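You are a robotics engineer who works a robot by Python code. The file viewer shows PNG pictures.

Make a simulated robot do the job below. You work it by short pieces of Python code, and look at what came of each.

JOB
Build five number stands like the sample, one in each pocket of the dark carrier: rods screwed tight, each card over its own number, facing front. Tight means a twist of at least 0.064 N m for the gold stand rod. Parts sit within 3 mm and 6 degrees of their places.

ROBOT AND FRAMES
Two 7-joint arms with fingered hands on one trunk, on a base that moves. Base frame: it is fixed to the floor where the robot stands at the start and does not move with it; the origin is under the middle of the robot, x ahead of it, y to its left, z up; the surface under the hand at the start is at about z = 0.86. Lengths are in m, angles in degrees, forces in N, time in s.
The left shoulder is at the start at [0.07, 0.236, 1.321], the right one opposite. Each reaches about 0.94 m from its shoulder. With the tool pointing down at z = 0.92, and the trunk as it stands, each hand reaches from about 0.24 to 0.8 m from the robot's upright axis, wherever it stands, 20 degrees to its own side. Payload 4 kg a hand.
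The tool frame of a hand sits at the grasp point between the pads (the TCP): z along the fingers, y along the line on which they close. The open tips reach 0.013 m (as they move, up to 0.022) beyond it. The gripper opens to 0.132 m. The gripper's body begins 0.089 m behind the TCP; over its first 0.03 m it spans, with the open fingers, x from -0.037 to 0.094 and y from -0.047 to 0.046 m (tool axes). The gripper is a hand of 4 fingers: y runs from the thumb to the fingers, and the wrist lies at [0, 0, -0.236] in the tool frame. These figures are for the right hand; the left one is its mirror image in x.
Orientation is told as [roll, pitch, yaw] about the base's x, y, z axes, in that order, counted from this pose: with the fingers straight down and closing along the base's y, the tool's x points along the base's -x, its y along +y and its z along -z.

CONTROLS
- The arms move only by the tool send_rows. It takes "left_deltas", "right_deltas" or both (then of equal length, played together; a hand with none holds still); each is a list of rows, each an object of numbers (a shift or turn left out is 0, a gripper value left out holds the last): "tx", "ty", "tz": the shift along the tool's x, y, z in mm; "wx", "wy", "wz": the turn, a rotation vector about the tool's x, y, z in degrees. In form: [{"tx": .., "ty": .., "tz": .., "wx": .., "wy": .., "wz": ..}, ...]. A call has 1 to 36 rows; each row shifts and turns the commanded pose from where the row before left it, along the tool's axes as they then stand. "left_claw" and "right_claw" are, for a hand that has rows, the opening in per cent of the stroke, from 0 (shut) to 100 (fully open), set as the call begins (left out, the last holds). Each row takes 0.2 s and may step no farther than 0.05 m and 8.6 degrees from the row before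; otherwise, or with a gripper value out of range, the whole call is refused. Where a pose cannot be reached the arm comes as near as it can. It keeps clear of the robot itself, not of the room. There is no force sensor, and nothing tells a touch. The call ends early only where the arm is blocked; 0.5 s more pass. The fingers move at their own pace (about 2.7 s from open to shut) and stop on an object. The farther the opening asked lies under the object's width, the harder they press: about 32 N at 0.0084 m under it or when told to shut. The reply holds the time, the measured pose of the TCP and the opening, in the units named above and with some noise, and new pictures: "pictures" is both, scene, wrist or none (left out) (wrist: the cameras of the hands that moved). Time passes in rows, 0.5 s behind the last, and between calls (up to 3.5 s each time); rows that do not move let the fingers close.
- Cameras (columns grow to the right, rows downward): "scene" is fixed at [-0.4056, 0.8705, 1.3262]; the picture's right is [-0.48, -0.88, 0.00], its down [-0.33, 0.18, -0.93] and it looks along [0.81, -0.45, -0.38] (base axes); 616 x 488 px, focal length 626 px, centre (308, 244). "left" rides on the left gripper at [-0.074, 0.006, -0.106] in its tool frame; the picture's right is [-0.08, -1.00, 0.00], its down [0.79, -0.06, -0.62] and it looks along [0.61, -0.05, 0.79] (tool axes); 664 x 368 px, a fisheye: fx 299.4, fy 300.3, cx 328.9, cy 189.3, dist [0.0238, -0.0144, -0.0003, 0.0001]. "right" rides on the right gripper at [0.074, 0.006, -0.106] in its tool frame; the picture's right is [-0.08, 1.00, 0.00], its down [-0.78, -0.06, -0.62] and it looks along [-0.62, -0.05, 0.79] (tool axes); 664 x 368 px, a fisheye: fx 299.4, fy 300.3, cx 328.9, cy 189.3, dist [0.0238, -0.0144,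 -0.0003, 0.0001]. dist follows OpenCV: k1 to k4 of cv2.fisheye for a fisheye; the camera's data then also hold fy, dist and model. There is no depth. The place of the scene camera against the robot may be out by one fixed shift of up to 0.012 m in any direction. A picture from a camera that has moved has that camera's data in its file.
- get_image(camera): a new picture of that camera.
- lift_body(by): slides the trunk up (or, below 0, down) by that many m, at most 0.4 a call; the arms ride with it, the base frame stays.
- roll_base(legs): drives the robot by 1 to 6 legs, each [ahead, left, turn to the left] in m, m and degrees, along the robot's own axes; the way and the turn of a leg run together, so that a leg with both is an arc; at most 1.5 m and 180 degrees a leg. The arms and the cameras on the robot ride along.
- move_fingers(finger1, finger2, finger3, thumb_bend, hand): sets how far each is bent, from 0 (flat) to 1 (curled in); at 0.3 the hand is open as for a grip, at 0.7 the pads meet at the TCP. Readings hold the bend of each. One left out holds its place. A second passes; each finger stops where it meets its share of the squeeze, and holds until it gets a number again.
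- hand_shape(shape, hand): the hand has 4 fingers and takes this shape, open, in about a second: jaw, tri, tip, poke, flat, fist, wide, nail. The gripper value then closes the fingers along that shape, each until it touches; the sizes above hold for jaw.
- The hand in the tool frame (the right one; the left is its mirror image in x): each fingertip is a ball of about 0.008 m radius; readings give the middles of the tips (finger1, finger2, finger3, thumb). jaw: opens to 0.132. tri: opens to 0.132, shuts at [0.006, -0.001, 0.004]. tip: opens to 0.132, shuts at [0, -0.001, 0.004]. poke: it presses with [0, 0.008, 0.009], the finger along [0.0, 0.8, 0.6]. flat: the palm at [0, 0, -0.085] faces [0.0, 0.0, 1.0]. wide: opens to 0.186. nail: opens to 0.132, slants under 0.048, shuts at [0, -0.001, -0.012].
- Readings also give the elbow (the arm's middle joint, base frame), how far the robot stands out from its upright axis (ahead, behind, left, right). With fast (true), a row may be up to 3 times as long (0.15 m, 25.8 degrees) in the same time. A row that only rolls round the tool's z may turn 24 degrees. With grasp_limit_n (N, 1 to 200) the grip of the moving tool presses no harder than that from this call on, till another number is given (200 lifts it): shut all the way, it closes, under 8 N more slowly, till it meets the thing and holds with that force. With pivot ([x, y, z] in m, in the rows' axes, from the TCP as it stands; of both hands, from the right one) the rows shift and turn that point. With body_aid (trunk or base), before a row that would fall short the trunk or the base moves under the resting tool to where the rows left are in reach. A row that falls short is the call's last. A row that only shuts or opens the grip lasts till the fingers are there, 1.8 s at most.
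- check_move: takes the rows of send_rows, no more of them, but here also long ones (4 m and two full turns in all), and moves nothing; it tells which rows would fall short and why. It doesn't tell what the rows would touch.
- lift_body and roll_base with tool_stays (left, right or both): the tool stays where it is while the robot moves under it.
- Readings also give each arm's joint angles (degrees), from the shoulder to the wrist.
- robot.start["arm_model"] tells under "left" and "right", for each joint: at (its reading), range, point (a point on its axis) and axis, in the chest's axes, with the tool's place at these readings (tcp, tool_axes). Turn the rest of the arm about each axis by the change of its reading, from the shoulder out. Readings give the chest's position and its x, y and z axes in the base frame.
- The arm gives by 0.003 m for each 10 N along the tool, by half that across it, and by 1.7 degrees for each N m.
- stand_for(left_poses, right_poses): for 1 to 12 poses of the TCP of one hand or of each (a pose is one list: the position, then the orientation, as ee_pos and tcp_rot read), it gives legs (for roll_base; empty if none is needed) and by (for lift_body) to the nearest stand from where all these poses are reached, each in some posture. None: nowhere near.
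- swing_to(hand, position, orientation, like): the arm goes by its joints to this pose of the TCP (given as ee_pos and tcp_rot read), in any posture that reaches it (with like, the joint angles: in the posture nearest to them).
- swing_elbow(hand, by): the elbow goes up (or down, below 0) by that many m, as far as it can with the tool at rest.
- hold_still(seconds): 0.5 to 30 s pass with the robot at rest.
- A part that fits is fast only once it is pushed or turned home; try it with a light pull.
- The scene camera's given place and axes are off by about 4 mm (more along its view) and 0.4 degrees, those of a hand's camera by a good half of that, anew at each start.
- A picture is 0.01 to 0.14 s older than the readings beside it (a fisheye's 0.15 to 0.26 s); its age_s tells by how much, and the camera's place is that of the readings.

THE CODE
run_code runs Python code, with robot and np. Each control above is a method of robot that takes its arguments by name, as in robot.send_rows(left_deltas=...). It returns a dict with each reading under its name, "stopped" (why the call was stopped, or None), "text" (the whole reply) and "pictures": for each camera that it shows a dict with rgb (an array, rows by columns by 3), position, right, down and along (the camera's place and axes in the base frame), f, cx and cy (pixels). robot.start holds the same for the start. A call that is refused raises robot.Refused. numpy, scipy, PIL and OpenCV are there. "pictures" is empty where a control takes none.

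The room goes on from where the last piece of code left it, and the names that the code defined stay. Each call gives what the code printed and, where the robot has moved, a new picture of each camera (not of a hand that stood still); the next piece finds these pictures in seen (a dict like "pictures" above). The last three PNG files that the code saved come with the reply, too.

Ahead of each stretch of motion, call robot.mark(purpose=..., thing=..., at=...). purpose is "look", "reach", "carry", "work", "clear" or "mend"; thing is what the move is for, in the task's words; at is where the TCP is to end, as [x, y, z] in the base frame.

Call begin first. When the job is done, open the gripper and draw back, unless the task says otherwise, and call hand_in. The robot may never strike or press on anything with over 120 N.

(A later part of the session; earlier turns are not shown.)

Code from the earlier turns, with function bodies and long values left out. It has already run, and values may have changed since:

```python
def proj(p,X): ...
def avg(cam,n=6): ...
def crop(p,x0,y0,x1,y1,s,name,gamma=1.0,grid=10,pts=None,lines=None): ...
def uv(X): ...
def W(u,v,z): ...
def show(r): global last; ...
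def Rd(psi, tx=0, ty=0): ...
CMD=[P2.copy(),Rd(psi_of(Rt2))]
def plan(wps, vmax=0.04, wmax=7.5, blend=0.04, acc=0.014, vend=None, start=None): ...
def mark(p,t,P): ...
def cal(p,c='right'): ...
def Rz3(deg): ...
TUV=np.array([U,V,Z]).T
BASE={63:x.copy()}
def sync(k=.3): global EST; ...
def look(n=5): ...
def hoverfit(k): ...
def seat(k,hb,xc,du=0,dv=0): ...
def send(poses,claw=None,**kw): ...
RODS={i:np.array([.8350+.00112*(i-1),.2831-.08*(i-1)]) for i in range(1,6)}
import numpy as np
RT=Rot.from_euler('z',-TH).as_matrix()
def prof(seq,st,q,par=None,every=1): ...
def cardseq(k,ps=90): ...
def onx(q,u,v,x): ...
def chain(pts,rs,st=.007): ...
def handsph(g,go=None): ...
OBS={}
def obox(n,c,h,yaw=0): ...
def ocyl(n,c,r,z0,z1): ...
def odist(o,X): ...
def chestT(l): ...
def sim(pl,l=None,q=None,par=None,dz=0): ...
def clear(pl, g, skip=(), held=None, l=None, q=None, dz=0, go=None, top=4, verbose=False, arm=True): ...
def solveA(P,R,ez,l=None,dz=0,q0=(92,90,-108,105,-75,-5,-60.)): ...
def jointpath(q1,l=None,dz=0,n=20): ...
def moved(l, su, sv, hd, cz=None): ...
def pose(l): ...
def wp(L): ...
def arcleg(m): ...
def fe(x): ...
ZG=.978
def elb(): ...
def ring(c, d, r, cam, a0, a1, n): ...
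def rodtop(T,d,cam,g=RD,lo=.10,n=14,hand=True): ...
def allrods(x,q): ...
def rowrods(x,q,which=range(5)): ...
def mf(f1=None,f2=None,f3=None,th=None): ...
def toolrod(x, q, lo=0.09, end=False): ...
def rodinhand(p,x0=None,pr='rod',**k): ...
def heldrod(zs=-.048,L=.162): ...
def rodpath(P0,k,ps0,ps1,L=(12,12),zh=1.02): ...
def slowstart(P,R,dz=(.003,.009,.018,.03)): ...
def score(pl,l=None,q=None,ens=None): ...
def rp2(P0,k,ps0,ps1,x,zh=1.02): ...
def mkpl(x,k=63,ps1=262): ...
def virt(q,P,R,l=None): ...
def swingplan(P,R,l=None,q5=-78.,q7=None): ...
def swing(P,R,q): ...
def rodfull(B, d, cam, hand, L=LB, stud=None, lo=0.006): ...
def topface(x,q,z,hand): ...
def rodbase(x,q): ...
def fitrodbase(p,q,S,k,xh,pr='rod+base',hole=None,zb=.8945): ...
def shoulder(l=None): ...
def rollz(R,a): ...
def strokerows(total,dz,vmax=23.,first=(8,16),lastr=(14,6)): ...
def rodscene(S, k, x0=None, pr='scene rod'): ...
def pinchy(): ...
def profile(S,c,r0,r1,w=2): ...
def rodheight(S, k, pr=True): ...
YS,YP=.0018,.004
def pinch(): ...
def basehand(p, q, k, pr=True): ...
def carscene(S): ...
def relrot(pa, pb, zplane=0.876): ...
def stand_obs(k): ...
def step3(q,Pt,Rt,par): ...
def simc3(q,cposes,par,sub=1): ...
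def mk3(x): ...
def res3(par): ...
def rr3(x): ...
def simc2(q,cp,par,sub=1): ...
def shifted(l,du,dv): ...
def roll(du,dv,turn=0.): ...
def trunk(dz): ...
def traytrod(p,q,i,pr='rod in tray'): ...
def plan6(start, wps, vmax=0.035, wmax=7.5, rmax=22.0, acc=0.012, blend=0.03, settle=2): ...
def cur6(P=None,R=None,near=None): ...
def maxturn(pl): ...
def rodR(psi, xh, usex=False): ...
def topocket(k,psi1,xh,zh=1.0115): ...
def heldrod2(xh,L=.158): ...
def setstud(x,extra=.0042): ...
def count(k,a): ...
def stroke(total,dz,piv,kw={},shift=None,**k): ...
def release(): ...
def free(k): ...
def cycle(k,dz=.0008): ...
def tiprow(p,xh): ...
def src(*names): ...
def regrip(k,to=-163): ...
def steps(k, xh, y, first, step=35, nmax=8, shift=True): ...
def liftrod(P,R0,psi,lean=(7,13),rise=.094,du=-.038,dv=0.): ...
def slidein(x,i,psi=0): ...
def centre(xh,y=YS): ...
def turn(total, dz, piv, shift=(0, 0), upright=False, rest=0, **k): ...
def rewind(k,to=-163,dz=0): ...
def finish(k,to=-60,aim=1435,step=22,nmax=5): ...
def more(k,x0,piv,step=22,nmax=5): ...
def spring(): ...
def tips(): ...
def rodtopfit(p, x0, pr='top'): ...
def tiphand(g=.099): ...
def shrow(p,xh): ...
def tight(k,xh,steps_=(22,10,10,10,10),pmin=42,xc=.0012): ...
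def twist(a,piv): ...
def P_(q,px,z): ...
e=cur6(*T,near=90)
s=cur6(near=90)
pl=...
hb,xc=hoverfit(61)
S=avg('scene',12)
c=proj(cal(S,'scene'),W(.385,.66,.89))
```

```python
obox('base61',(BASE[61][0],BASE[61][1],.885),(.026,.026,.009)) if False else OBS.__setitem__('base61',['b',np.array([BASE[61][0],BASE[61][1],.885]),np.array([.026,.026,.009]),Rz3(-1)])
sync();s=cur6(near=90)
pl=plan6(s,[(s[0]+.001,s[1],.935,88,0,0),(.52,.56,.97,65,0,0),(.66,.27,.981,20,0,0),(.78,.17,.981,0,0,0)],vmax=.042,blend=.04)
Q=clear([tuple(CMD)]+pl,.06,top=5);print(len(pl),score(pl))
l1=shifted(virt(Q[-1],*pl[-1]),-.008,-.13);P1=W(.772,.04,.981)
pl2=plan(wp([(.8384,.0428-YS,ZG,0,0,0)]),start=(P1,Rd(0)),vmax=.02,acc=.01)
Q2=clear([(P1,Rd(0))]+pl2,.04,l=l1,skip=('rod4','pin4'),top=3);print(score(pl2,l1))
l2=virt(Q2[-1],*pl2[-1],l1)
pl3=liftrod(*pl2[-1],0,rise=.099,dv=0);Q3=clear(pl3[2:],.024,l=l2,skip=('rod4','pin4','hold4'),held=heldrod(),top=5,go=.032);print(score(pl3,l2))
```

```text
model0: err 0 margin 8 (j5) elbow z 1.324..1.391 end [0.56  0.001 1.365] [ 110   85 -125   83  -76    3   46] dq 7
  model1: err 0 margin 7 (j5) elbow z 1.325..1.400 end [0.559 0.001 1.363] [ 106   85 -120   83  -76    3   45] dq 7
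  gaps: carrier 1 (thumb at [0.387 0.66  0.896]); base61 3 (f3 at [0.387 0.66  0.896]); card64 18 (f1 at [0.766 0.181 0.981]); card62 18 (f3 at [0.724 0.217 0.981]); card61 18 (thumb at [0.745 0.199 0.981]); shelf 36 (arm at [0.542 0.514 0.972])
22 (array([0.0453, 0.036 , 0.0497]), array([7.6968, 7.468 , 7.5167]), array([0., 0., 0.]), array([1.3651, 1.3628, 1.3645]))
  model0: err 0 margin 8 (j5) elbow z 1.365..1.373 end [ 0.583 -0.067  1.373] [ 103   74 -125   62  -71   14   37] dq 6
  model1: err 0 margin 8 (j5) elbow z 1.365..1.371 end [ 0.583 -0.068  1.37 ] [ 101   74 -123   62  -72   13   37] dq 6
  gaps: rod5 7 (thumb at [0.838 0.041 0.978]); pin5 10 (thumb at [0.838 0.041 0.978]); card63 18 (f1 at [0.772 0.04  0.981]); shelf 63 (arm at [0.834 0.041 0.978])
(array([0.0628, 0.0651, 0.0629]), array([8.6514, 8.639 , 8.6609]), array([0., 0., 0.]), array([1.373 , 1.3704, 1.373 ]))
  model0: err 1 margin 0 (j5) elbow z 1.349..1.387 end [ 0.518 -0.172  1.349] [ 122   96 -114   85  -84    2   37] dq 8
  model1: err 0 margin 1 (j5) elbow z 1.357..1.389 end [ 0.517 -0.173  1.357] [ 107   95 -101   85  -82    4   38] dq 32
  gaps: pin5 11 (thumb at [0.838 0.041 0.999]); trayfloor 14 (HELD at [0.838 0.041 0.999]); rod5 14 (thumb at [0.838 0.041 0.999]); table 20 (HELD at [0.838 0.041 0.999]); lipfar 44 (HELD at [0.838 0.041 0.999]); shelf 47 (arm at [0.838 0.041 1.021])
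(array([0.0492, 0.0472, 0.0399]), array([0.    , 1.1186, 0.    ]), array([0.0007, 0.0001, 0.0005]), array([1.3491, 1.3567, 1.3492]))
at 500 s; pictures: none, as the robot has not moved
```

```python
pl=plan6(s,[(s[0]+.001,s[1],.935,88,0,0),(.52,.56,.965,65,0,0),(.66,.29,.981,20,0,0),(.72,.248,.981,4,0,0),(.78,.246,.981,0,0,0)],vmax=.042,blend=.04)
Q=clear([tuple(CMD)]+pl,.05,top=6);print(len(pl),score(pl))
l1=shifted(virt(Q[-1],*pl[-1]),-.005,-.205);P1=W(.775,.041,.981)
pl2=plan(wp([(.8384,.0428-YS,ZG,0,0,0)]),start=(P1,Rd(0)),vmax=.02,acc=.01)
Q2=clear([(P1,Rd(0))]+pl2,.04,l=l1,skip=('rod4','pin4'),top=3);print(score(pl2,l1))
l2=virt(Q2[-1],*pl2[-1],l1)
for dv in(0,.02,.04):
    pl3=liftrod(*pl2[-1],0,rise=.099,dv=dv);Q3=clear(pl3[2:],.024,l=l2,skip=('rod4','pin4','hold4'),held=heldrod(),top=3,go=.032);print(score(pl3,l2))
```

```text
model0: err 0 margin 9 (j5) elbow z 1.324..1.389 end [0.586 0.051 1.379] [ 107   75 -125   84  -72    6   55] dq 8
  model1: err 0 margin 9 (j5) elbow z 1.325..1.395 end [0.586 0.05  1.374] [ 104   76 -121   83  -73    5   55] dq 8
  gaps: base61 -2 (f3 at [0.387 0.66  0.896]); carrier 1 (thumb at [0.387 0.66  0.896]); card62 18 (f1 at [0.768 0.246 0.981]); card64 18 (thumb at [0.742 0.248 0.981]); table 20 (thumb at [0.387 0.66  0.896]); s_card 32 (f3 at [0.721 0.254 0.981]); shelf 41 (arm at [0.583 0.439 0.972])
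21 (array([0.047 , 0.04  , 0.0525]), array([9.4374, 9.4097, 8.8295]), array([0., 0., 0.]), array([1.3787, 1.3742, 1.3753]))
  model0: err 0 margin 12 (j5) elbow z 1.377..1.380 end [ 0.6   -0.099  1.377] [ 101   66 -125   63  -70   15   46] dq 6
  model1: err 0 margin 12 (j5) elbow z 1.376..1.379 end [ 0.6   -0.1    1.376] [ 100   66 -123   63  -70   14   46] dq 6
  gaps: rod5 7 (thumb at [0.838 0.041 0.978]); pin5 10 (thumb at [0.838 0.041 0.978]); card63 18 (f1 at [0.775 0.041 0.981]); shelf 56 (arm at [0.807 0.041 0.979])
(array([0.0562, 0.0571, 0.056 ]), array([11.9194, 11.8848, 11.9256]), array([0., 0., 0.]), array([1.3775, 1.3756, 1.378 ]))
  model0: err 0 margin 6 (j5) elbow z 1.372..1.397 end [ 0.546 -0.216  1.372] [ 126   88 -124   89  -78    5   49] dq 9
  model1: err 0 margin 6 (j5) elbow z 1.373..1.400 end [ 0.546 -0.216  1.373] [ 130   88 -128   89  -78    5   49] dq 9
  gaps: pin5 11 (thumb at [0.838 0.041 0.999]); trayfloor 14 (HELD at [0.838 0.041 0.999]); rod5 14 (thumb at [0.838 0.041 0.999]); shelf 36 (arm at [0.827 0.041 1.041])
(array([0.0391, 0.0361, 0.0315]), array([6.1735, 6.434 , 6.5477]), array([0.0001, 0.    , 0.    ]), array([1.3717, 1.3728, 1.3733]))
  model0: err 0 margin 8 (j5) elbow z 1.379..1.398 end [ 0.553 -0.205  1.379] [ 124   85 -124   89  -76    5   52] dq 9
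  model1: err 0 margin 8 (j5) elbow z 1.381..1.400 end [ 0.553 -0.205  1.381] [ 127   85 -127   89  -76    6   52] dq 9
  gaps: pin5 11 (thumb at [0.838 0.041 0.999]); trayfloor 14 (HELD at [0.838 0.041 0.999]); rod5 14 (thumb at [0.838 0.041 0.999]); shelf 36 (arm at [0.827 0.047 1.041])
(array([0.0384, 0.0355, 0.0311]), array([8.0582, 8.4298, 8.5128]), array([0., 0., 0.]), array([1.3792, 1.3808, 1.3812]))
  model0: err 0 margin 8 (j5) elbow z 1.386..1.399 end [ 0.56  -0.193  1.386] [ 122   83 -123   89  -74    6   54] dq 9
  model1: err 0 margin 9 (j5) elbow z 1.383..1.398 end [ 0.561 -0.193  1.383] [ 118   83 -119   89  -75    5   54] dq 9
  gaps: pin5 11 (thumb at [0.838 0.041 0.999]); trayfloor 14 (HELD at [0.838 0.041 0.999]); rod5 14 (thumb at [0.838 0.041 0.999]); shelf 37 (arm at [0.826 0.054 1.042])
(array([0.0375, 0.0377, 0.0303]), array([ 8.0469,  8.5301, 10.0654]), array([0., 0., 0.]), array([1.3861, 1.3831, 1.3874]))
at 500 s; pictures: none, as the robot has not moved
```

```python
mark('reach','stand rod',W(*RODS[4],ZG))
send(pl,fast=True);print(elb());assert elb()[2]<1.405
roll(-.005,-.205);sync(1)
p,q=look(6);x=traytrod(p,q,4)
```

```text
t 505.1 stop None uvz [0.7797 0.2452 0.9822] rpy [0.  0.1 0.3] gap 0.0605 q [93.7, 76.9, -108.0, 82.5, -75.9, 2.7, 53.0] chest 1.3668
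  meas [0.7795 0.245  0.9817] psi 0.15 meas-cmd mm [-0.5 -1.   0.7] deg(tool) [ 0.12  0.09 -0.15]
  rows 21 dt 5.1
[0.585  0.049  1.3632]
t 507.3 stop None uvz [0.7756 0.041  0.9824] rpy [ 0.  -0.1 -0.3] gap 0.0605 q [93.7, 77.0, -107.9, 82.7, -75.7, 2.4, 53.5] chest 1.3674
  shoulder [ 0.264 -0.015  1.367] hd 47.2 elbow [ 0.5776 -0.1508  1.3644] cmd [0.7769 0.0464 0.981 ] dt 2.2
rod in tray [0.8387 0.0412 1.0269] sd [0.0003 0.     0.0002] [(63, 0.19)]
at 507 s; pictures: scene, right, left
```

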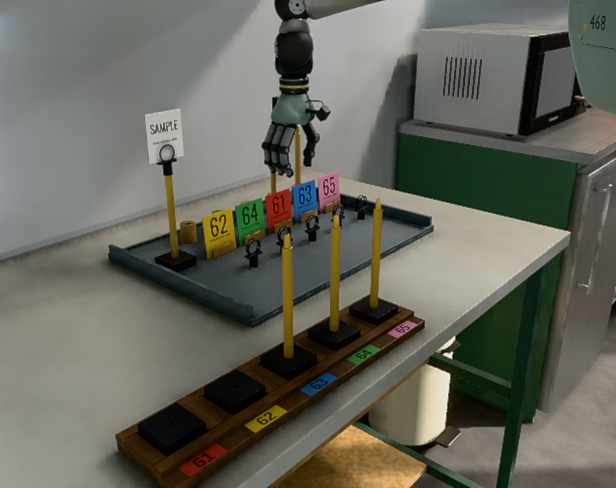

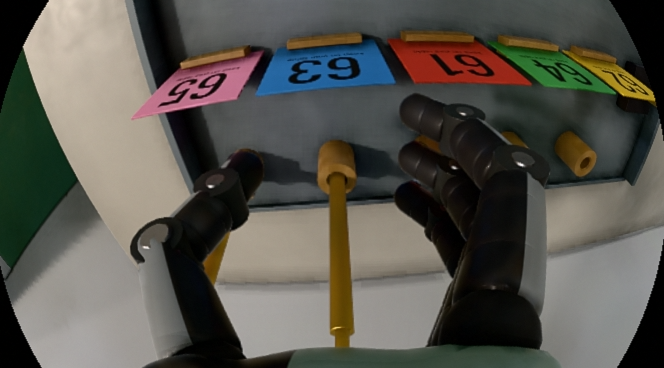

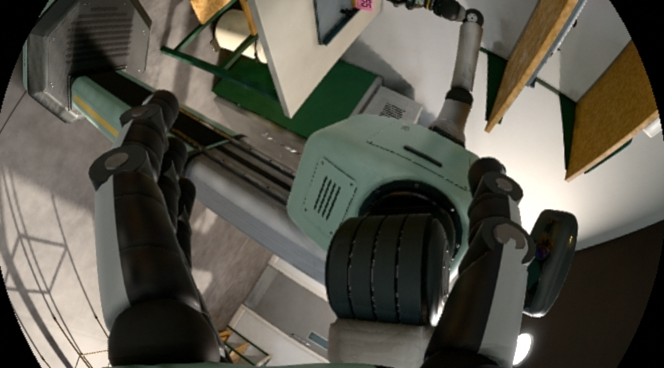

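```python
def pickrod(x,i):
    s=cur6(near=0);off=uv(CMD[0])[:2]-uv(EST[0])[:2];t=np.array([x[0]+.001,x[1]-.0012])+off
    pl=plan6(s,[(max(s[0]+.008,t[0]-.036),t[1]-.1*(t[1]-s[1]),.979,0,0,0),(*t,ZG,0,0,0)],vmax=.016,acc=.008,blend=.008)
    clear([tuple(CMD)]+pl,.032,skip=(f'hold{i}',),top=4)
    send(pl,22,grasp_limit_n=18);p,q=look(6);xh=rodinhand(p)
    d=np.array([xh[0]-.001,xh[1]-.0012,0]);assert np.linalg.norm(d)<.005
    if np.linalg.norm(d)>.001: send([(CMD[0]+CMD[1]@d,CMD[1].copy())])
    mf(None,.80,None,.68);p,q=look(6);return rodinhand(p)
xh=pickrod(x,4)
```

```text
model0: err 0 margin 8 (j5) elbow z 1.364..1.367 end [ 0.603 -0.102  1.367] [  95   67 -115   61  -73   11   43] dq 5
  model1: err 0 margin 8 (j5) elbow z 1.361..1.364 end [ 0.602 -0.103  1.361] [  92   67 -110   60  -74    9   42] dq 5
  gaps: rod5 7 (thumb at [0.84  0.04  0.978]); rod4 7 (f2 at [0.839 0.04  0.978]); pin5 10 (thumb at [0.84  0.04  0.978]); card63 19 (f1 at [0.776 0.041 0.982]); shelf 69 (arm at [0.84  0.04  0.978])
t 509.3 stop None uvz [0.8403 0.0422 0.9775] rpy [-0.1 -0.1 -0.2] gap 0.0283 q [91.5, 67.6, -108.9, 61.4, -74.6, 8.6, 42.4] chest 1.3655
  meas [0.8388 0.0422 0.9767] psi -0.18 meas-cmd mm [-0.9  2.1 -1.3] deg(tool) [ 0.17 -0.19  0.18]
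  rows 9 dt 2.0
rod [  0.0016  -0.0005  -0.05   -18.4365  -2.5347] sd [0.0003 0.     0.0003 7.7625 1.0606] [(58, 0.18)]
t 509.9 stop None uvz [0.8391 0.0407 0.9784] rpy [ 0.  -0.1 -0.3] gap 0.0283 q [91.5, 68.0, -108.8, 61.6, -74.6, 8.5, 42.4] chest 1.3655
  meas [0.8397 0.0394 0.9775] psi -0.33 meas-cmd mm [ 0.6  0.4 -0.2] deg(tool) [ 0.02 -0.12  0.28]
  rows 1 dt 0.6
t 511.2 stop None uvz [0.8391 0.0407 0.9783] rpy [-0.1 -0.1 -0.3] gap 0.0276 q [91.5, 67.9, -108.8, 61.6, -74.6, 8.5, 42.4] chest 1.3655
  tips [[23.4, 23.2, 4.7], [-0.3, 11.1, 2.0], [-23.8, 21.4, 5.4], [0.3, -12.5, 4.1]] [0.61, 0.7, 0.61, 0.68] fingers dt 1.3
rod [  0.0019  -0.0019  -0.0504 -20.3866  41.5729] sd [0.0004 0.0001 0.0002 7.9272 1.5821] [(43, 0.15)]
at 511 s; pictures: scene, right
```

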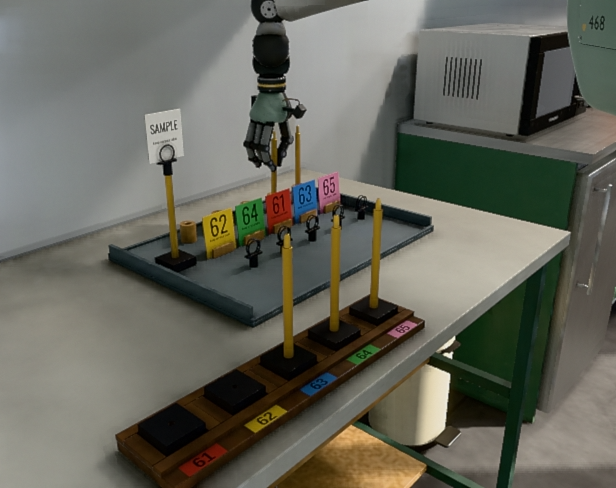

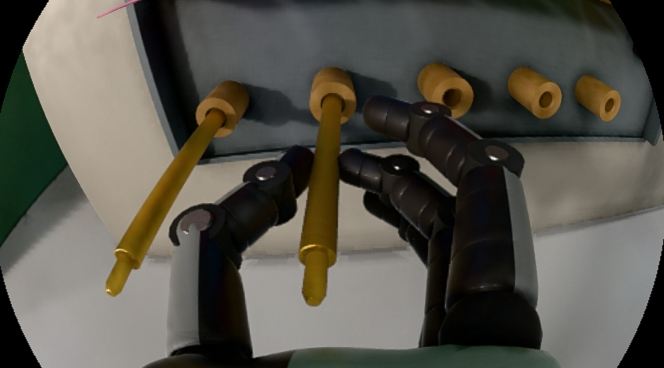

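```python
def liftroll(i,k,sv,dv=.03):
    pl=liftrod(CMD[0].copy(),CMD[1].copy(),0,rise=.099,dv=dv)
    Q=clear(pl[2:],.024,skip=(f'rod{i}',f'pin{i}',f'hold{i}'),held=heldrod(),top=4,go=.032);sc=score(pl);print(sc)
    assert sc[0].min()>.028 and sc[1].min()>2
    mark('carry','stand rod',W(*BASE[k][:2],.998))
    send(pl);print(elb())
    for n in(f'rod{i}',f'pin{i}'): OBS.pop(n)
    p,q=look(5);xh=rodinhand(p);assert abs(xh[4])<80 and xh[2]<-.045
    s_=shoulder();du,dv=.144-s_[0],sv-s_[1]
    clear([tuple(CMD),(CMD[0]+TUV@[du,dv,0],CMD[1])],.024,held=heldrod2(xh),go=.032,arm=False)
    return du,dv
du,dv=liftroll(4,62,.20)
```

```text
model0: err 0 margin 4 (j5) elbow z 1.367..1.385 end [ 0.559 -0.2    1.377] [ 113   85 -113   89  -76    4   52] dq 10
  model1: err 0 margin 6 (j5) elbow z 1.370..1.386 end [ 0.559 -0.2    1.375] [ 110   85 -110   89  -76    4   52] dq 9
  gaps: pin5 10 (thumb at [0.839 0.039 0.999]); rod5 13 (thumb at [0.839 0.039 0.999]); trayfloor 14 (HELD at [0.839 0.039 0.999]); table 20 (HELD at [0.839 0.039 0.999]); shelf 50 (arm at [0.827 0.049 1.041])
(array([0.0499, 0.0499, 0.0469]), array([4.8061, 5.9019, 6.7765]), array([0., 0., 0.]), array([1.3775, 1.3756, 1.3763]))
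t 513.4 stop None uvz [0.8018 0.071  1.0769] rpy [13.  -6.6 -0.6] gap 0.0262 q [108.1, 84.7, -107.3, 88.6, -76.3, 4.5, 51.7] chest 1.3668
  meas [0.8024 0.0713 1.0754] psi 0.84 meas-cmd mm [ 1.2  2.  -1.3] deg(tool) [ 0.08  0.37 -0.03]
  rows 9 dt 2.2
[ 0.5584 -0.1943  1.3776]
rod [ 0.0018  0.001  -0.0497  2.1843 17.4649] sd [0.0004 0.     0.0003 8.2503 0.9421] [(45, 0.13)]
  gaps: card64 21 (HELD at [0.735 0.186 1.077]); card62 24 (HELD at [0.719 0.213 1.077]); card61 32 (HELD at [0.758 0.145 1.077]); s_card 49 (f3 at [0.684 0.274 1.077]); shelf 143 (wrist at [0.801 0.07  1.077])
at 513 s; pictures: scene, right
```

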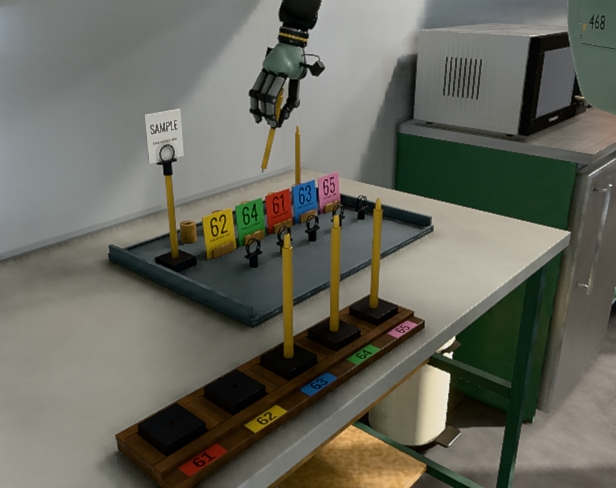

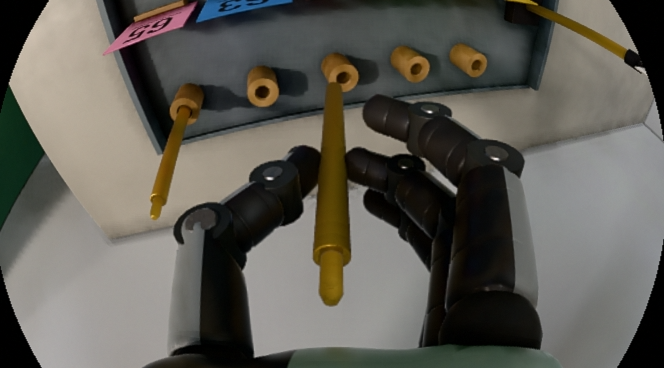

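```python
roll(du,dv);sync(1)
p,q=look(5);xh=rodinhand(p)
def topocket(k,psi1,xh,zh=1.0115):
    s=cur6(near=0);R1=rodR(psi1,xh);t=BASE[k][:2]-(RT@R1@[xh[0],xh[1],.0045])[:2];e=cur6(np.zeros(3),R1,near=psi1)
    return plan6(s,[(s[0]*.45+t[0]*.55+.03,s[1]*.3+t[1]*.7+.03,1.04,s[3]*.4+psi1*.6,2+e[4]/2,4+e[5]/2),(*t,zh+.016,*e[3:]),(*t,zh,*e[3:])],vmax=.032,blend=.014)
for ps in(275,282):
    pl=topocket(62,ps,xh);Q=clear([tuple(CMD)]+pl,.024,held=heldrod2(xh),go=.032,top=5);print(len(pl),score(pl))
```

```text
t 515.8 stop None uvz [0.6768 0.2853 1.0766] rpy [13.1 -7.  -0.5] gap 0.0262 q [108.0, 85.0, -107.2, 89.2, -76.1, 4.2, 51.8] chest 1.3681
  shoulder [0.141 0.203 1.368] hd 47.6 elbow [0.4326 0.0178 1.3786] cmd [0.6793 0.2894 1.0766] dt 2.4
rod [  0.002   -0.0026  -0.052  -13.1394 -80.7584] sd [ 0.0011  0.0001  0.0007 21.2687  2.3064] [(19, 0.61)]
  model0: err 0 margin 8 (j5) elbow z 1.378..1.447 end [0.461 0.323 1.439] [ 106   31 -120  109  -67    2 -152] dq 5
  model1: err 0 margin 8 (j5) elbow z 1.378..1.442 end [0.463 0.321 1.435] [ 105   31 -119  108  -69    2 -152] dq 5
  gaps: base62 10 (HELD at [0.387 0.566 1.011]); carrier 22 (HELD at [0.387 0.566 1.011]); table 41 (HELD at [0.387 0.566 1.011]); clip1 52 (HELD at [0.668 0.301 1.074]); shelf 52 (arm at [0.48  0.535 1.035])
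19 (array([0.0521, 0.0556, 0.058 ]), array([7.9341, 7.8745, 7.9172]), array([0., 0., 0.]), array([1.4392, 1.4346, 1.435 ]))
  model0: err 0 margin 8 (j5) elbow z 1.378..1.447 end [0.462 0.321 1.441] [ 106   31 -121  109  -67    2 -159] dq 5
  model1: err 0 margin 8 (j5) elbow z 1.378..1.444 end [0.462 0.32  1.439] [ 106   31 -120  109  -67    2 -159] dq 5
  gaps: base62 10 (HELD at [0.387 0.567 1.011]); carrier 22 (HELD at [0.387 0.567 1.011]); table 41 (HELD at [0.387 0.567 1.011]); shelf 52 (arm at [0.48  0.535 1.035]); clip1 52 (HELD at [0.668 0.301 1.074])
19 (array([0.052 , 0.0553, 0.0572]), array([7.9386, 7.878 , 7.9217]), array([0., 0., 0.]), array([1.4406, 1.4389, 1.4446]))
at 516 s; pictures: scene, right, left
```

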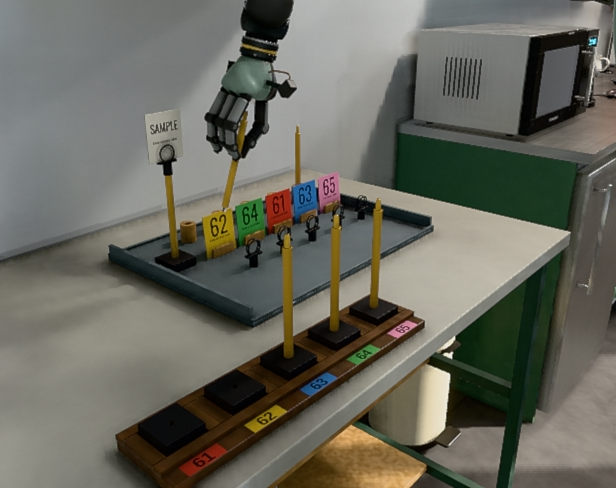

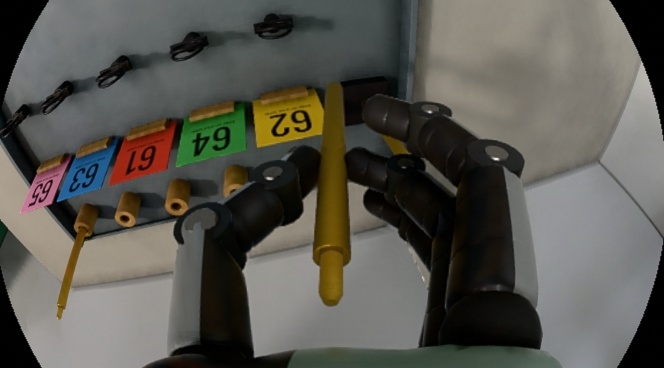

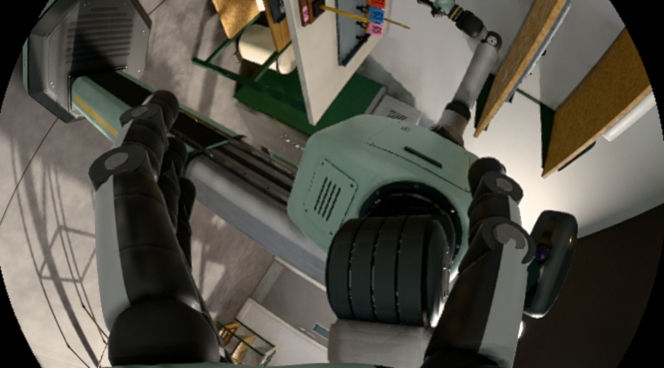

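```python
xh=rodinhand(p,x0=[.0018,.001,-.0497,2,17.5]);assert abs(xh[4]-17)<15
pl=topocket(62,284,xh);Q=clear([tuple(CMD)]+pl,.024,held=heldrod2(xh),go=.032,top=3)
send(pl,fast=True);print(elb())
p,q=look(6);S=avg('scene',12);xh=rodinhand(p,x0=xh)
x=fitrodbase(p,q,S,62,xh)
```

```text
rod [ 0.0021  0.0011 -0.0496  9.386  19.2172] sd [0.0004 0.0001 0.0003 8.4896 1.1111] [(46, 0.16)]
  model0: err 0 margin 7 (j7) elbow z 1.378..1.445 end [0.462 0.316 1.445] [ 107   32 -123  106  -64    9 -164] dq 5
  model1: err 0 margin 8 (j5) elbow z 1.378..1.449 end [0.462 0.317 1.446] [ 108   31 -123  106  -63    9 -164] dq 5
  gaps: base62 8 (HELD at [0.384 0.566 1.011]); carrier 20 (HELD at [0.384 0.566 1.011]); table 39 (HELD at [0.384 0.566 1.011]); shelf 52 (arm at [0.478 0.535 1.035])
t 520.5 stop None uvz [0.3842 0.5652 1.0112] rpy [ -1.4   0.2 -76.1] gap 0.0262 q [108.4, 32.0, -123.9, 106.9, -62.2, 9.4, -164.0] chest 1.3695
  meas [0.3836 0.5649 1.0134] psi -76.18 meas-cmd mm [-0.7 -0.9  1.9] deg(tool) [0.31 0.24 0.18]
  rows 19 dt 4.7
[0.4607 0.3151 1.4503]
rod [ 0.0031  0.0012 -0.0501  6.9619 23.734 ] sd [0.0004 0.     0.0003 8.0068 0.9973] [(45, 0.17)]
rod+base [ 0.3843  0.5669  0.9129 -0.113   8.8027  0.15    0.3833  0.5682 -0.7359  0.8942 -0.0019  0.0002  0.0079] sd [0.0001 0.0002 0.0003 0.6492 1.825  0.     0.0001 0.0002 0.37   0.0005 0.0002 0.0003 0.0004] [(93, 0.21), (68, 0.21)]
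  stud end - hole (mm) [ 1.  -1.4 10.8] tilt mrad [-0.  9.] hole px [333.7  80.1]
at 521 s; pictures: scene, right, fit.png
```

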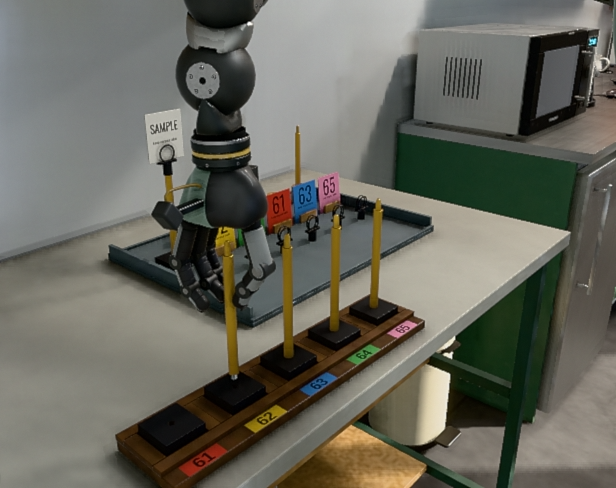

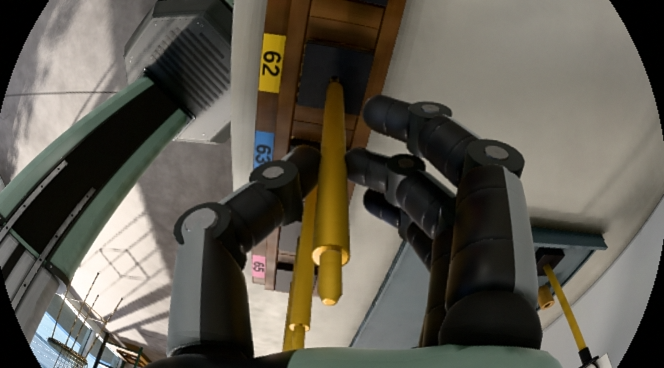

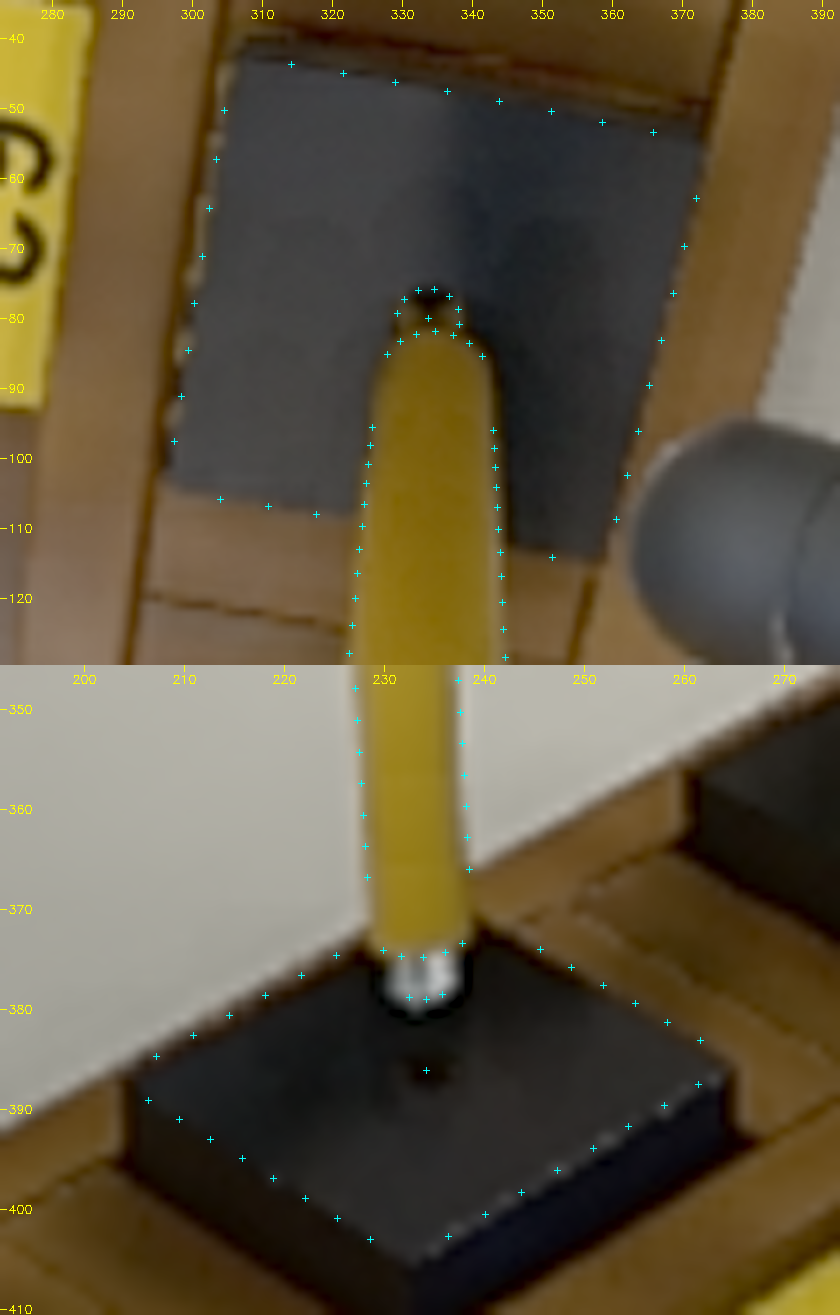

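```python
setstud(x)
p,q=look(6);S=avg('scene',12);xh=rodinhand(p,x0=xh)
rodscene(S,62)
c=proj(cal(S,'scene'),W(*BASE[62][:2],.8945));a=crop(S,c[0]-42,c[1]-40,c[0]+42,c[1]+25,10,'a.png',gamma=.6)
```

```text
t 522.6 stop None uvz [0.3838 0.5659 0.9986] rpy [ -1.3   0.3 -76.1] gap 0.0262 q [106.7, 31.3, -124.3, 106.0, -61.2, 8.1, -164.2] chest 1.3696
  meas [0.3828 0.5667 0.997 ] psi -76.24 meas-cmd mm [-0.4 -0.2  0.1] deg(tool) [0.1 0.2 0.2]
  rows 8 dt 2.1
rod [ 0.0028  0.0012 -0.05    9.5057 23.3673] sd [0.0004 0.     0.0003 7.7916 0.9779] [(46, 0.22)]
scene rod base [ 0.3829  0.57   -0.9878] gap mm 2.65 lean mrad -1 off mm 0.6
at 523 s; pictures: scene, right, a.png
```

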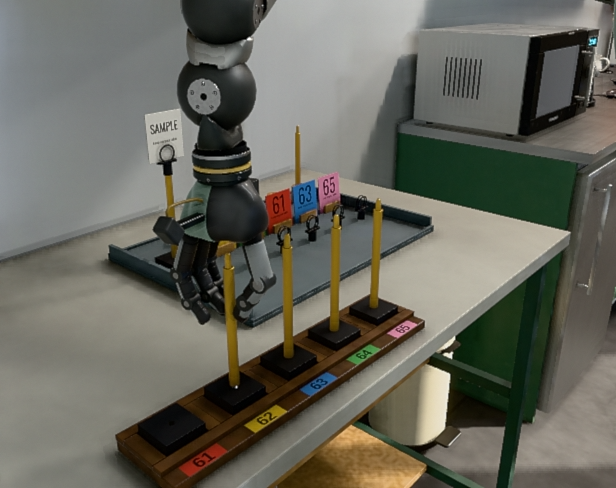

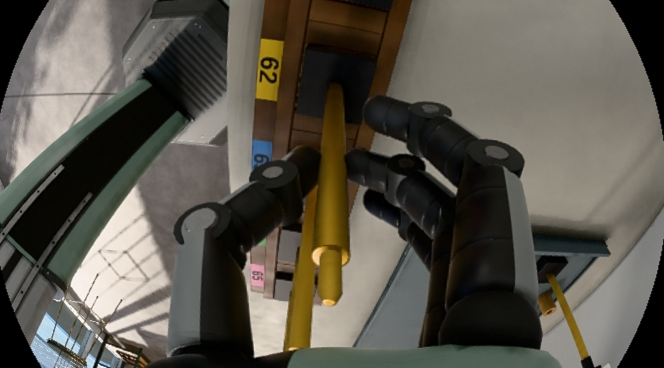

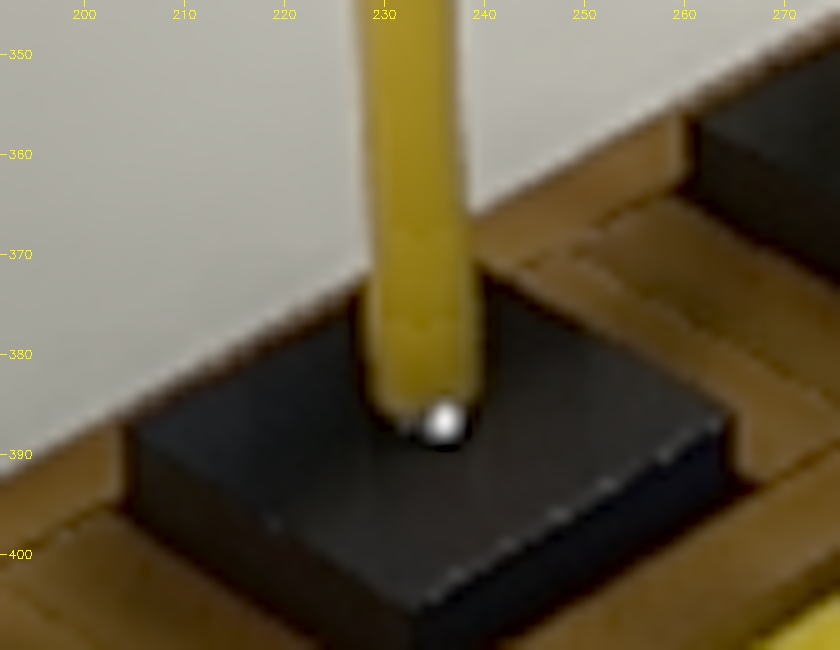

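```python
BX=.00105
def rewind(k,to=-165,dz=0,yt=YS):
    p,q=look(4);xh=rodinhand(p,pr=None)
    assert abs(xh[0]-BX)<.005 and abs(xh[1]-.003)<.0045,xh
    tot=to-last['right_joint angles'][6]
    return turn(tot-2,dz,(0,yt),shift=(float(xh[0]-BX),float(xh[1]-yt)),upright=True,vmax=23.5,first=(8,),lastr=(14,5))
def regrip(k,to=-165):
    rewind(k,to);p,q=look(4);xh=rodinhand(p)
    assert abs(xh[0]-BX)<.0022 and abs(xh[1]-YS)<.002
    pinch();y=pinchy();assert abs(y-YP)<.003,y
    return xh,(y+YP+.0005)/2
def cycle(k,dz=.0008):
    xh,y=regrip(k);tot=165-last['right_joint angles'][6]+2
    turn(tot,dz,(xh[0]-BX,y),shift=(0,0),vmax=23.5,first=(8,),lastr=(14,5)) if False else stroke(tot,dz,(xh[0]-BX,y),shift=(0,-(y-xh[1])),vmax=24,first=(8,),lastr=(14,5))
    count(k,tot);t=np.array(last['right_fingertips']);d=t[1,1]-t[3,1];print('  pinch width',round(1000*d,1))
    return free(k)
mark('work','stand rod',CMD[0])
tot=165-last['right_joint angles'][6]+3
turn(tot,.0009,(xh[0]-BX,xh[1]),vmax=23.5,first=(8,),lastr=(14,5));count(62,tot)
p,q=look(4);xh=rodinhand(p)
free(62)
```

```text
t 526.1 stop None uvz [0.3837 0.5666 0.9971] rpy [ -1.3   0.  -48.3] gap 0.0262 q [97.4, 34.4, -110.9, 103.9, -72.6, 3.0, 164.4] chest 1.3694
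  meas [0.3835 0.5664 0.9963] psi -48.33 meas-cmd mm [-0.8 -0.3  0. ] deg(tool) [-0.01 -0.17  0.05]
  rows 16 dt 3.5
  elbow [0.4726 0.3109 1.3975] tips [[-0.2, 12.2, 2.1], [-0.2, -12.1, 4.2]]
  turned so far 332
rod [ 0.0029  0.0011 -0.051  16.3189 18.9092] sd [0.0004 0.     0.0002 8.002  0.9507] [(46, 0.13)]
t 527.3 stop None uvz [0.3847 0.566  0.9963] rpy [ -1.    0.  -48.1] gap 0.0337 q [97.4, 34.4, -110.9, 104.0, -72.5, 2.9, 164.3] chest 1.3694
  tips [[23.4, 23.2, 4.7], [-0.6, 22.9, 5.4], [-23.8, 21.4, 5.4], [0.6, -19.8, 4.3]] [0.61, 0.61, 0.61, 0.64] fingers dt 1.2
rod [ 0.0042  0.0007 -0.0515  3.9517 18.9539] sd [0.0003 0.     0.0003 7.3244 0.9421] [(55, 0.15)]
  base [ 0.382   0.5704 -2.5202] tip row 254.4 -> gap 3.04 | foot row 386.87 -> gap 4.2 col off -0.3
at 527 s; pictures: scene, right
```

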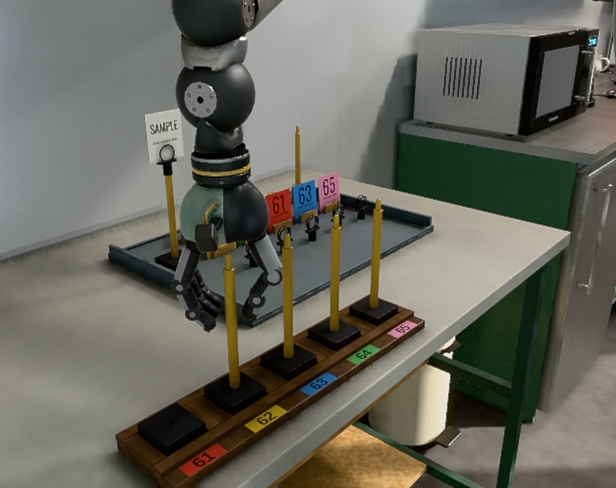

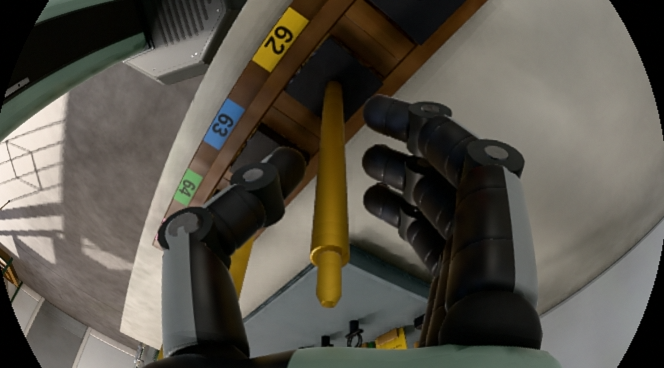

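```python
cycle(62);cycle(62)
```

```text
t 530.9 stop None uvz [0.3816 0.5686 0.9961] rpy [  0.3  -0.3 -76.3] gap 0.0331 q [110.4, 27.7, -130.1, 107.4, -56.4, 8.4, -160.3] chest 1.3692
  meas [0.3796 0.5685 0.9958] psi -76.51 meas-cmd mm [-1.3 -0.5 -0.7] deg(tool) [-0.32 -0.18 -0.43]
  rows 16 dt 3.6
  elbow [0.448  0.3338 1.4602] tips [[-0.6, 22.9, 5.4], [0.6, -19.8, 4.3]]
rod [ 0.0001  0.0013 -0.0488  4.767  -9.0805] sd [0.0004 0.     0.0003 8.4083 0.7615] [(53, 0.19)]
t 532.1 stop None uvz [0.3811 0.5685 0.9963] rpy [  0.2  -0.1 -76.7] gap 0.0249 q [110.4, 27.7, -130.0, 107.3, -56.4, 8.5, -160.1] chest 1.3692
  tips [[23.4, 23.2, 4.7], [0.3, 15.1, 2.8], [-23.8, 21.4, 5.4], [0.4, -9.9, 3.7]] [0.61, 0.67, 0.61, 0.7] fingers dt 1.2
t 535.7 stop None uvz [0.379  0.5659 0.9953] rpy [ -0.4  -0.3 -44. ] gap 0.0239 q [96.9, 34.1, -110.8, 105.1, -72.5, 1.2, 161.7] chest 1.371
  rows 16 dt 3.6 elbow [0.4702 0.3141 1.396 ] cmd [0.379  0.5662 0.9955] -43.9 tips [[0.1, 15.9, 3.1], [0.0, -8.7, 4.3]]
  turned so far 659
  pinch width 24.6
t 536.7 stop None uvz [0.379  0.566  0.9956] rpy [ -0.2  -0.3 -43.9] gap 0.0333 q [96.9, 34.1, -110.8, 105.1, -72.5, 1.2, 161.5] chest 1.371
  tips [[23.4, 23.2, 4.7], [-0.4, 23.4, 5.5], [-23.8, 21.4, 5.4], [0.1, -20.1, 2.6]] [0.61, 0.61, 0.61, 0.63] fingers dt 1.0
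rod [ 0.0003  0.004  -0.0501  1.333   1.6058] sd [0.0004 0.     0.0003 9.1349 0.7675] [(49, 0.15)]
  base [ 0.382   0.5704 -2.5837] tip row 255.21 -> gap 2.1 | foot row 386.88 -> gap 4.2 col off -0.2
t 540.4 stop None uvz [0.3809 0.568  0.9943] rpy [ -0.1   0.2 -75.3] gap 0.0333 q [110.5, 28.1, -130.6, 107.4, -55.6, 8.6, -161.7] chest 1.3673
  meas [0.3799 0.567  0.9936] psi -75.49 meas-cmd mm [-0.6 -1.  -1.8] deg(tool) [0.24 0.23 0.08]
  rows 16 dt 3.7
  elbow [0.4518 0.3359 1.4591] tips [[-0.4, 23.4, 5.5], [0.1, -20.1, 2.6]]
rod [  0.0026   0.0015  -0.0518 -18.5223  -3.0934] sd [0.0004 0.     0.0005 8.7455 0.8089] [(55, 0.23)]
t 541.5 stop None uvz [0.3797 0.5678 0.9938] rpy [ -0.2   0.2 -75.5] gap 0.0248 q [110.5, 28.1, -130.5, 107.4, -55.6, 8.7, -161.5] chest 1.3673
  tips [[23.4, 23.2, 4.7], [-0.1, 14.8, 2.9], [-23.8, 21.4, 5.4], [-0.4, -9.8, 3.5]] [0.61, 0.67, 0.61, 0.7] fingers dt 1.1
t 545.1 stop None uvz [0.382  0.5667 0.9927] rpy [  0.1  -0.1 -44.1] gap 0.0237 q [95.2, 35.0, -108.0, 105.1, -74.4, 0.1, 161.1] chest 1.367
  rows 16 dt 3.6 elbow [0.4726 0.3079 1.3838] cmd [0.3801 0.566  0.9942] -43.9 tips [[0.4, 16.5, 3.7], [-0.1, -9.1, 3.1]]
  turned so far 988
  pinch width 25.6
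t 546.0 stop None uvz [0.382  0.5667 0.9931] rpy [  0.   0. -44.] gap 0.0334 q [95.2, 35.0, -108.0, 105.0, -74.4, 0.1, 160.9] chest 1.367
  tips [[23.4, 23.2, 4.7], [0.1, 23.1, 4.7], [-23.8, 21.4, 5.4], [1.0, -19.9, 3.3]] [0.61, 0.61, 0.61, 0.64] fingers dt 0.9
rod [ 0.001   0.0027 -0.0518 -1.6164 -2.9428] sd [0.0004 0.     0.0003 8.1299 0.7243] [(56, 0.13)]
  base [ 0.382   0.5704 -2.5156] tip row 256.11 -> gap 1.05 | foot row 387.89 -> gap 2.8 col off -0.3
at 546 s; pictures: scene, right
```

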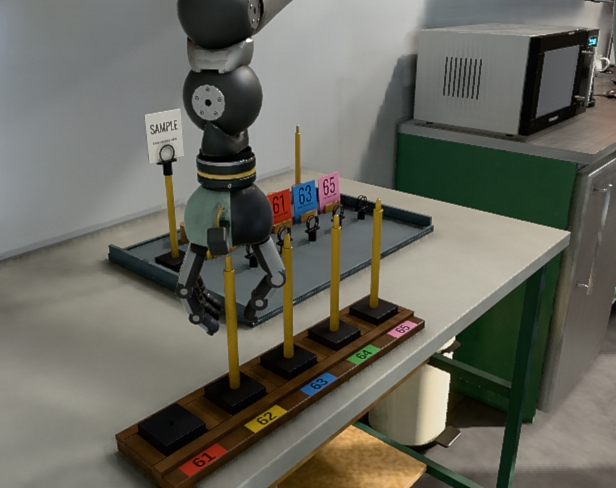

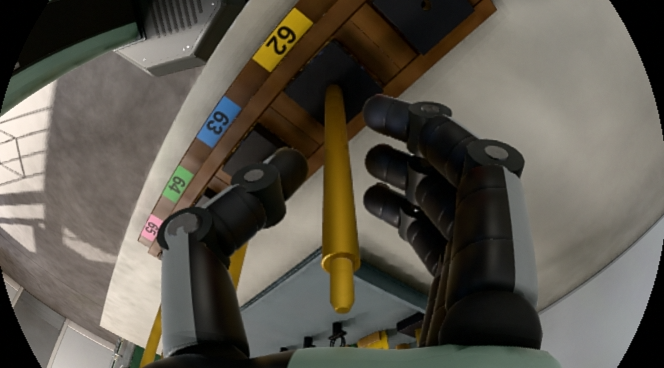

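```python
cycle(62)
def totip(k,psi=142):
    p,q=look(4);xh=rodinhand(p,pr=None);tot=-(psi-cur6(near=0)[3])
    turn(tot,0,(0,.0004),shift=(float(xh[0]-BX),float(xh[1]-.0004)),upright=True,vmax=23.5,first=(8,),lastr=(14,5))
    show(robot.hand_shape(shape='tip',hand='right'));p,q=look(8);return rodinhand(p)
xh=totip(62)
```

```text
t 549.9 stop None uvz [0.3805 0.5692 0.9938] rpy [  0.1  -0.2 -76. ] gap 0.0334 q [110.3, 27.7, -130.5, 107.1, -56.0, 8.5, -160.9] chest 1.3678
  meas [0.381  0.5691 0.9934] psi -76.15 meas-cmd mm [ 0.4  1.3 -0.6] deg(tool) [-0.01 -0.2   0.11]
  rows 16 dt 3.9
  elbow [0.4495 0.3376 1.4605] tips [[0.1, 23.1, 4.7], [0.5, -20.1, 3.8]]
rod [ 0.0024  0.0015 -0.0496  2.5301 -3.1714] sd [0.0003 0.     0.0005 8.8126 0.8397] [(54, 0.18)]
t 551.2 stop None uvz [0.3795 0.567  0.9935] rpy [ -0.   -0.2 -76. ] gap 0.0247 q [110.3, 27.7, -130.5, 107.2, -55.9, 8.6, -160.8] chest 1.3678
  tips [[23.4, 23.2, 4.7], [-0.6, 15.1, 3.1], [-23.8, 21.4, 5.4], [0.2, -10.4, 4.2]] [0.61, 0.67, 0.61, 0.7] fingers dt 1.3
t 554.8 stop None uvz [0.3805 0.5654 0.9926] rpy [  0.1   0.  -43.8] gap 0.024 q [94.9, 35.2, -108.1, 105.2, -74.1, -0.2, 160.6] chest 1.3686
  rows 16 dt 3.6 elbow [0.4736 0.3083 1.3821] cmd [0.3803 0.5663 0.993 ] -43.9 tips [[0.4, 15.9, 2.7], [0.1, -8.1, 2.4]]
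  turned so far 1316
  pinch width 24.0
t 556.0 stop None uvz [0.3804 0.5655 0.993 ] rpy [  0.    0.  -43.6] gap 0.0334 q [95.0, 35.2, -108.1, 105.2, -74.1, -0.1, 160.5] chest 1.3686
  tips [[23.4, 23.2, 4.7], [0.0, 22.3, 4.9], [-23.8, 21.4, 5.4], [0.1, -20.3, 3.5]] [0.61, 0.61, 0.61, 0.63] fingers dt 1.2
rod [ 0.001   0.0039 -0.0505 -3.3316 -2.5078] sd [0.0004 0.     0.0003 8.4518 0.7072] [(49, 0.12)]
  base [ 0.382   0.5704 -2.4502] tip row 257.01 -> gap 0.0 | foot row 388.18 -> gap 2.38 col off -0.2
t 558.3 stop None uvz [0.3844 0.5689 0.9925] rpy [ -0.1   0.  141.9] gap 0.0333 q [108.0, 29.5, -127.1, 106.5, -58.9, 7.2, -20.6] chest 1.367
  meas [0.3842 0.5701 0.9923] psi 141.89 meas-cmd mm [ 0.9  1.1 -0.5] deg(tool) [ 0.21 -0.06  0.1 ]
  rows 10 dt 2.3
  elbow [0.4551 0.3272 1.4451] tips [[0.0, 22.3, 4.9], [0.1, -20.3, 3.5]]
t 559.2 stop None uvz [0.3842 0.5689 0.9924] rpy [ -0.2   0.1 141.9] gap 0.1308 q [108.0, 29.5, -127.1, 106.5, -59.0, 7.2, -20.4] chest 1.367
rod [  0.0032   0.0059  -0.0539   0.7878 133.8042] sd [ 0.0007  0.0001  0.0005 10.9757  2.2725] [(31, 0.58)]
at 559 s; pictures: scene, right
```

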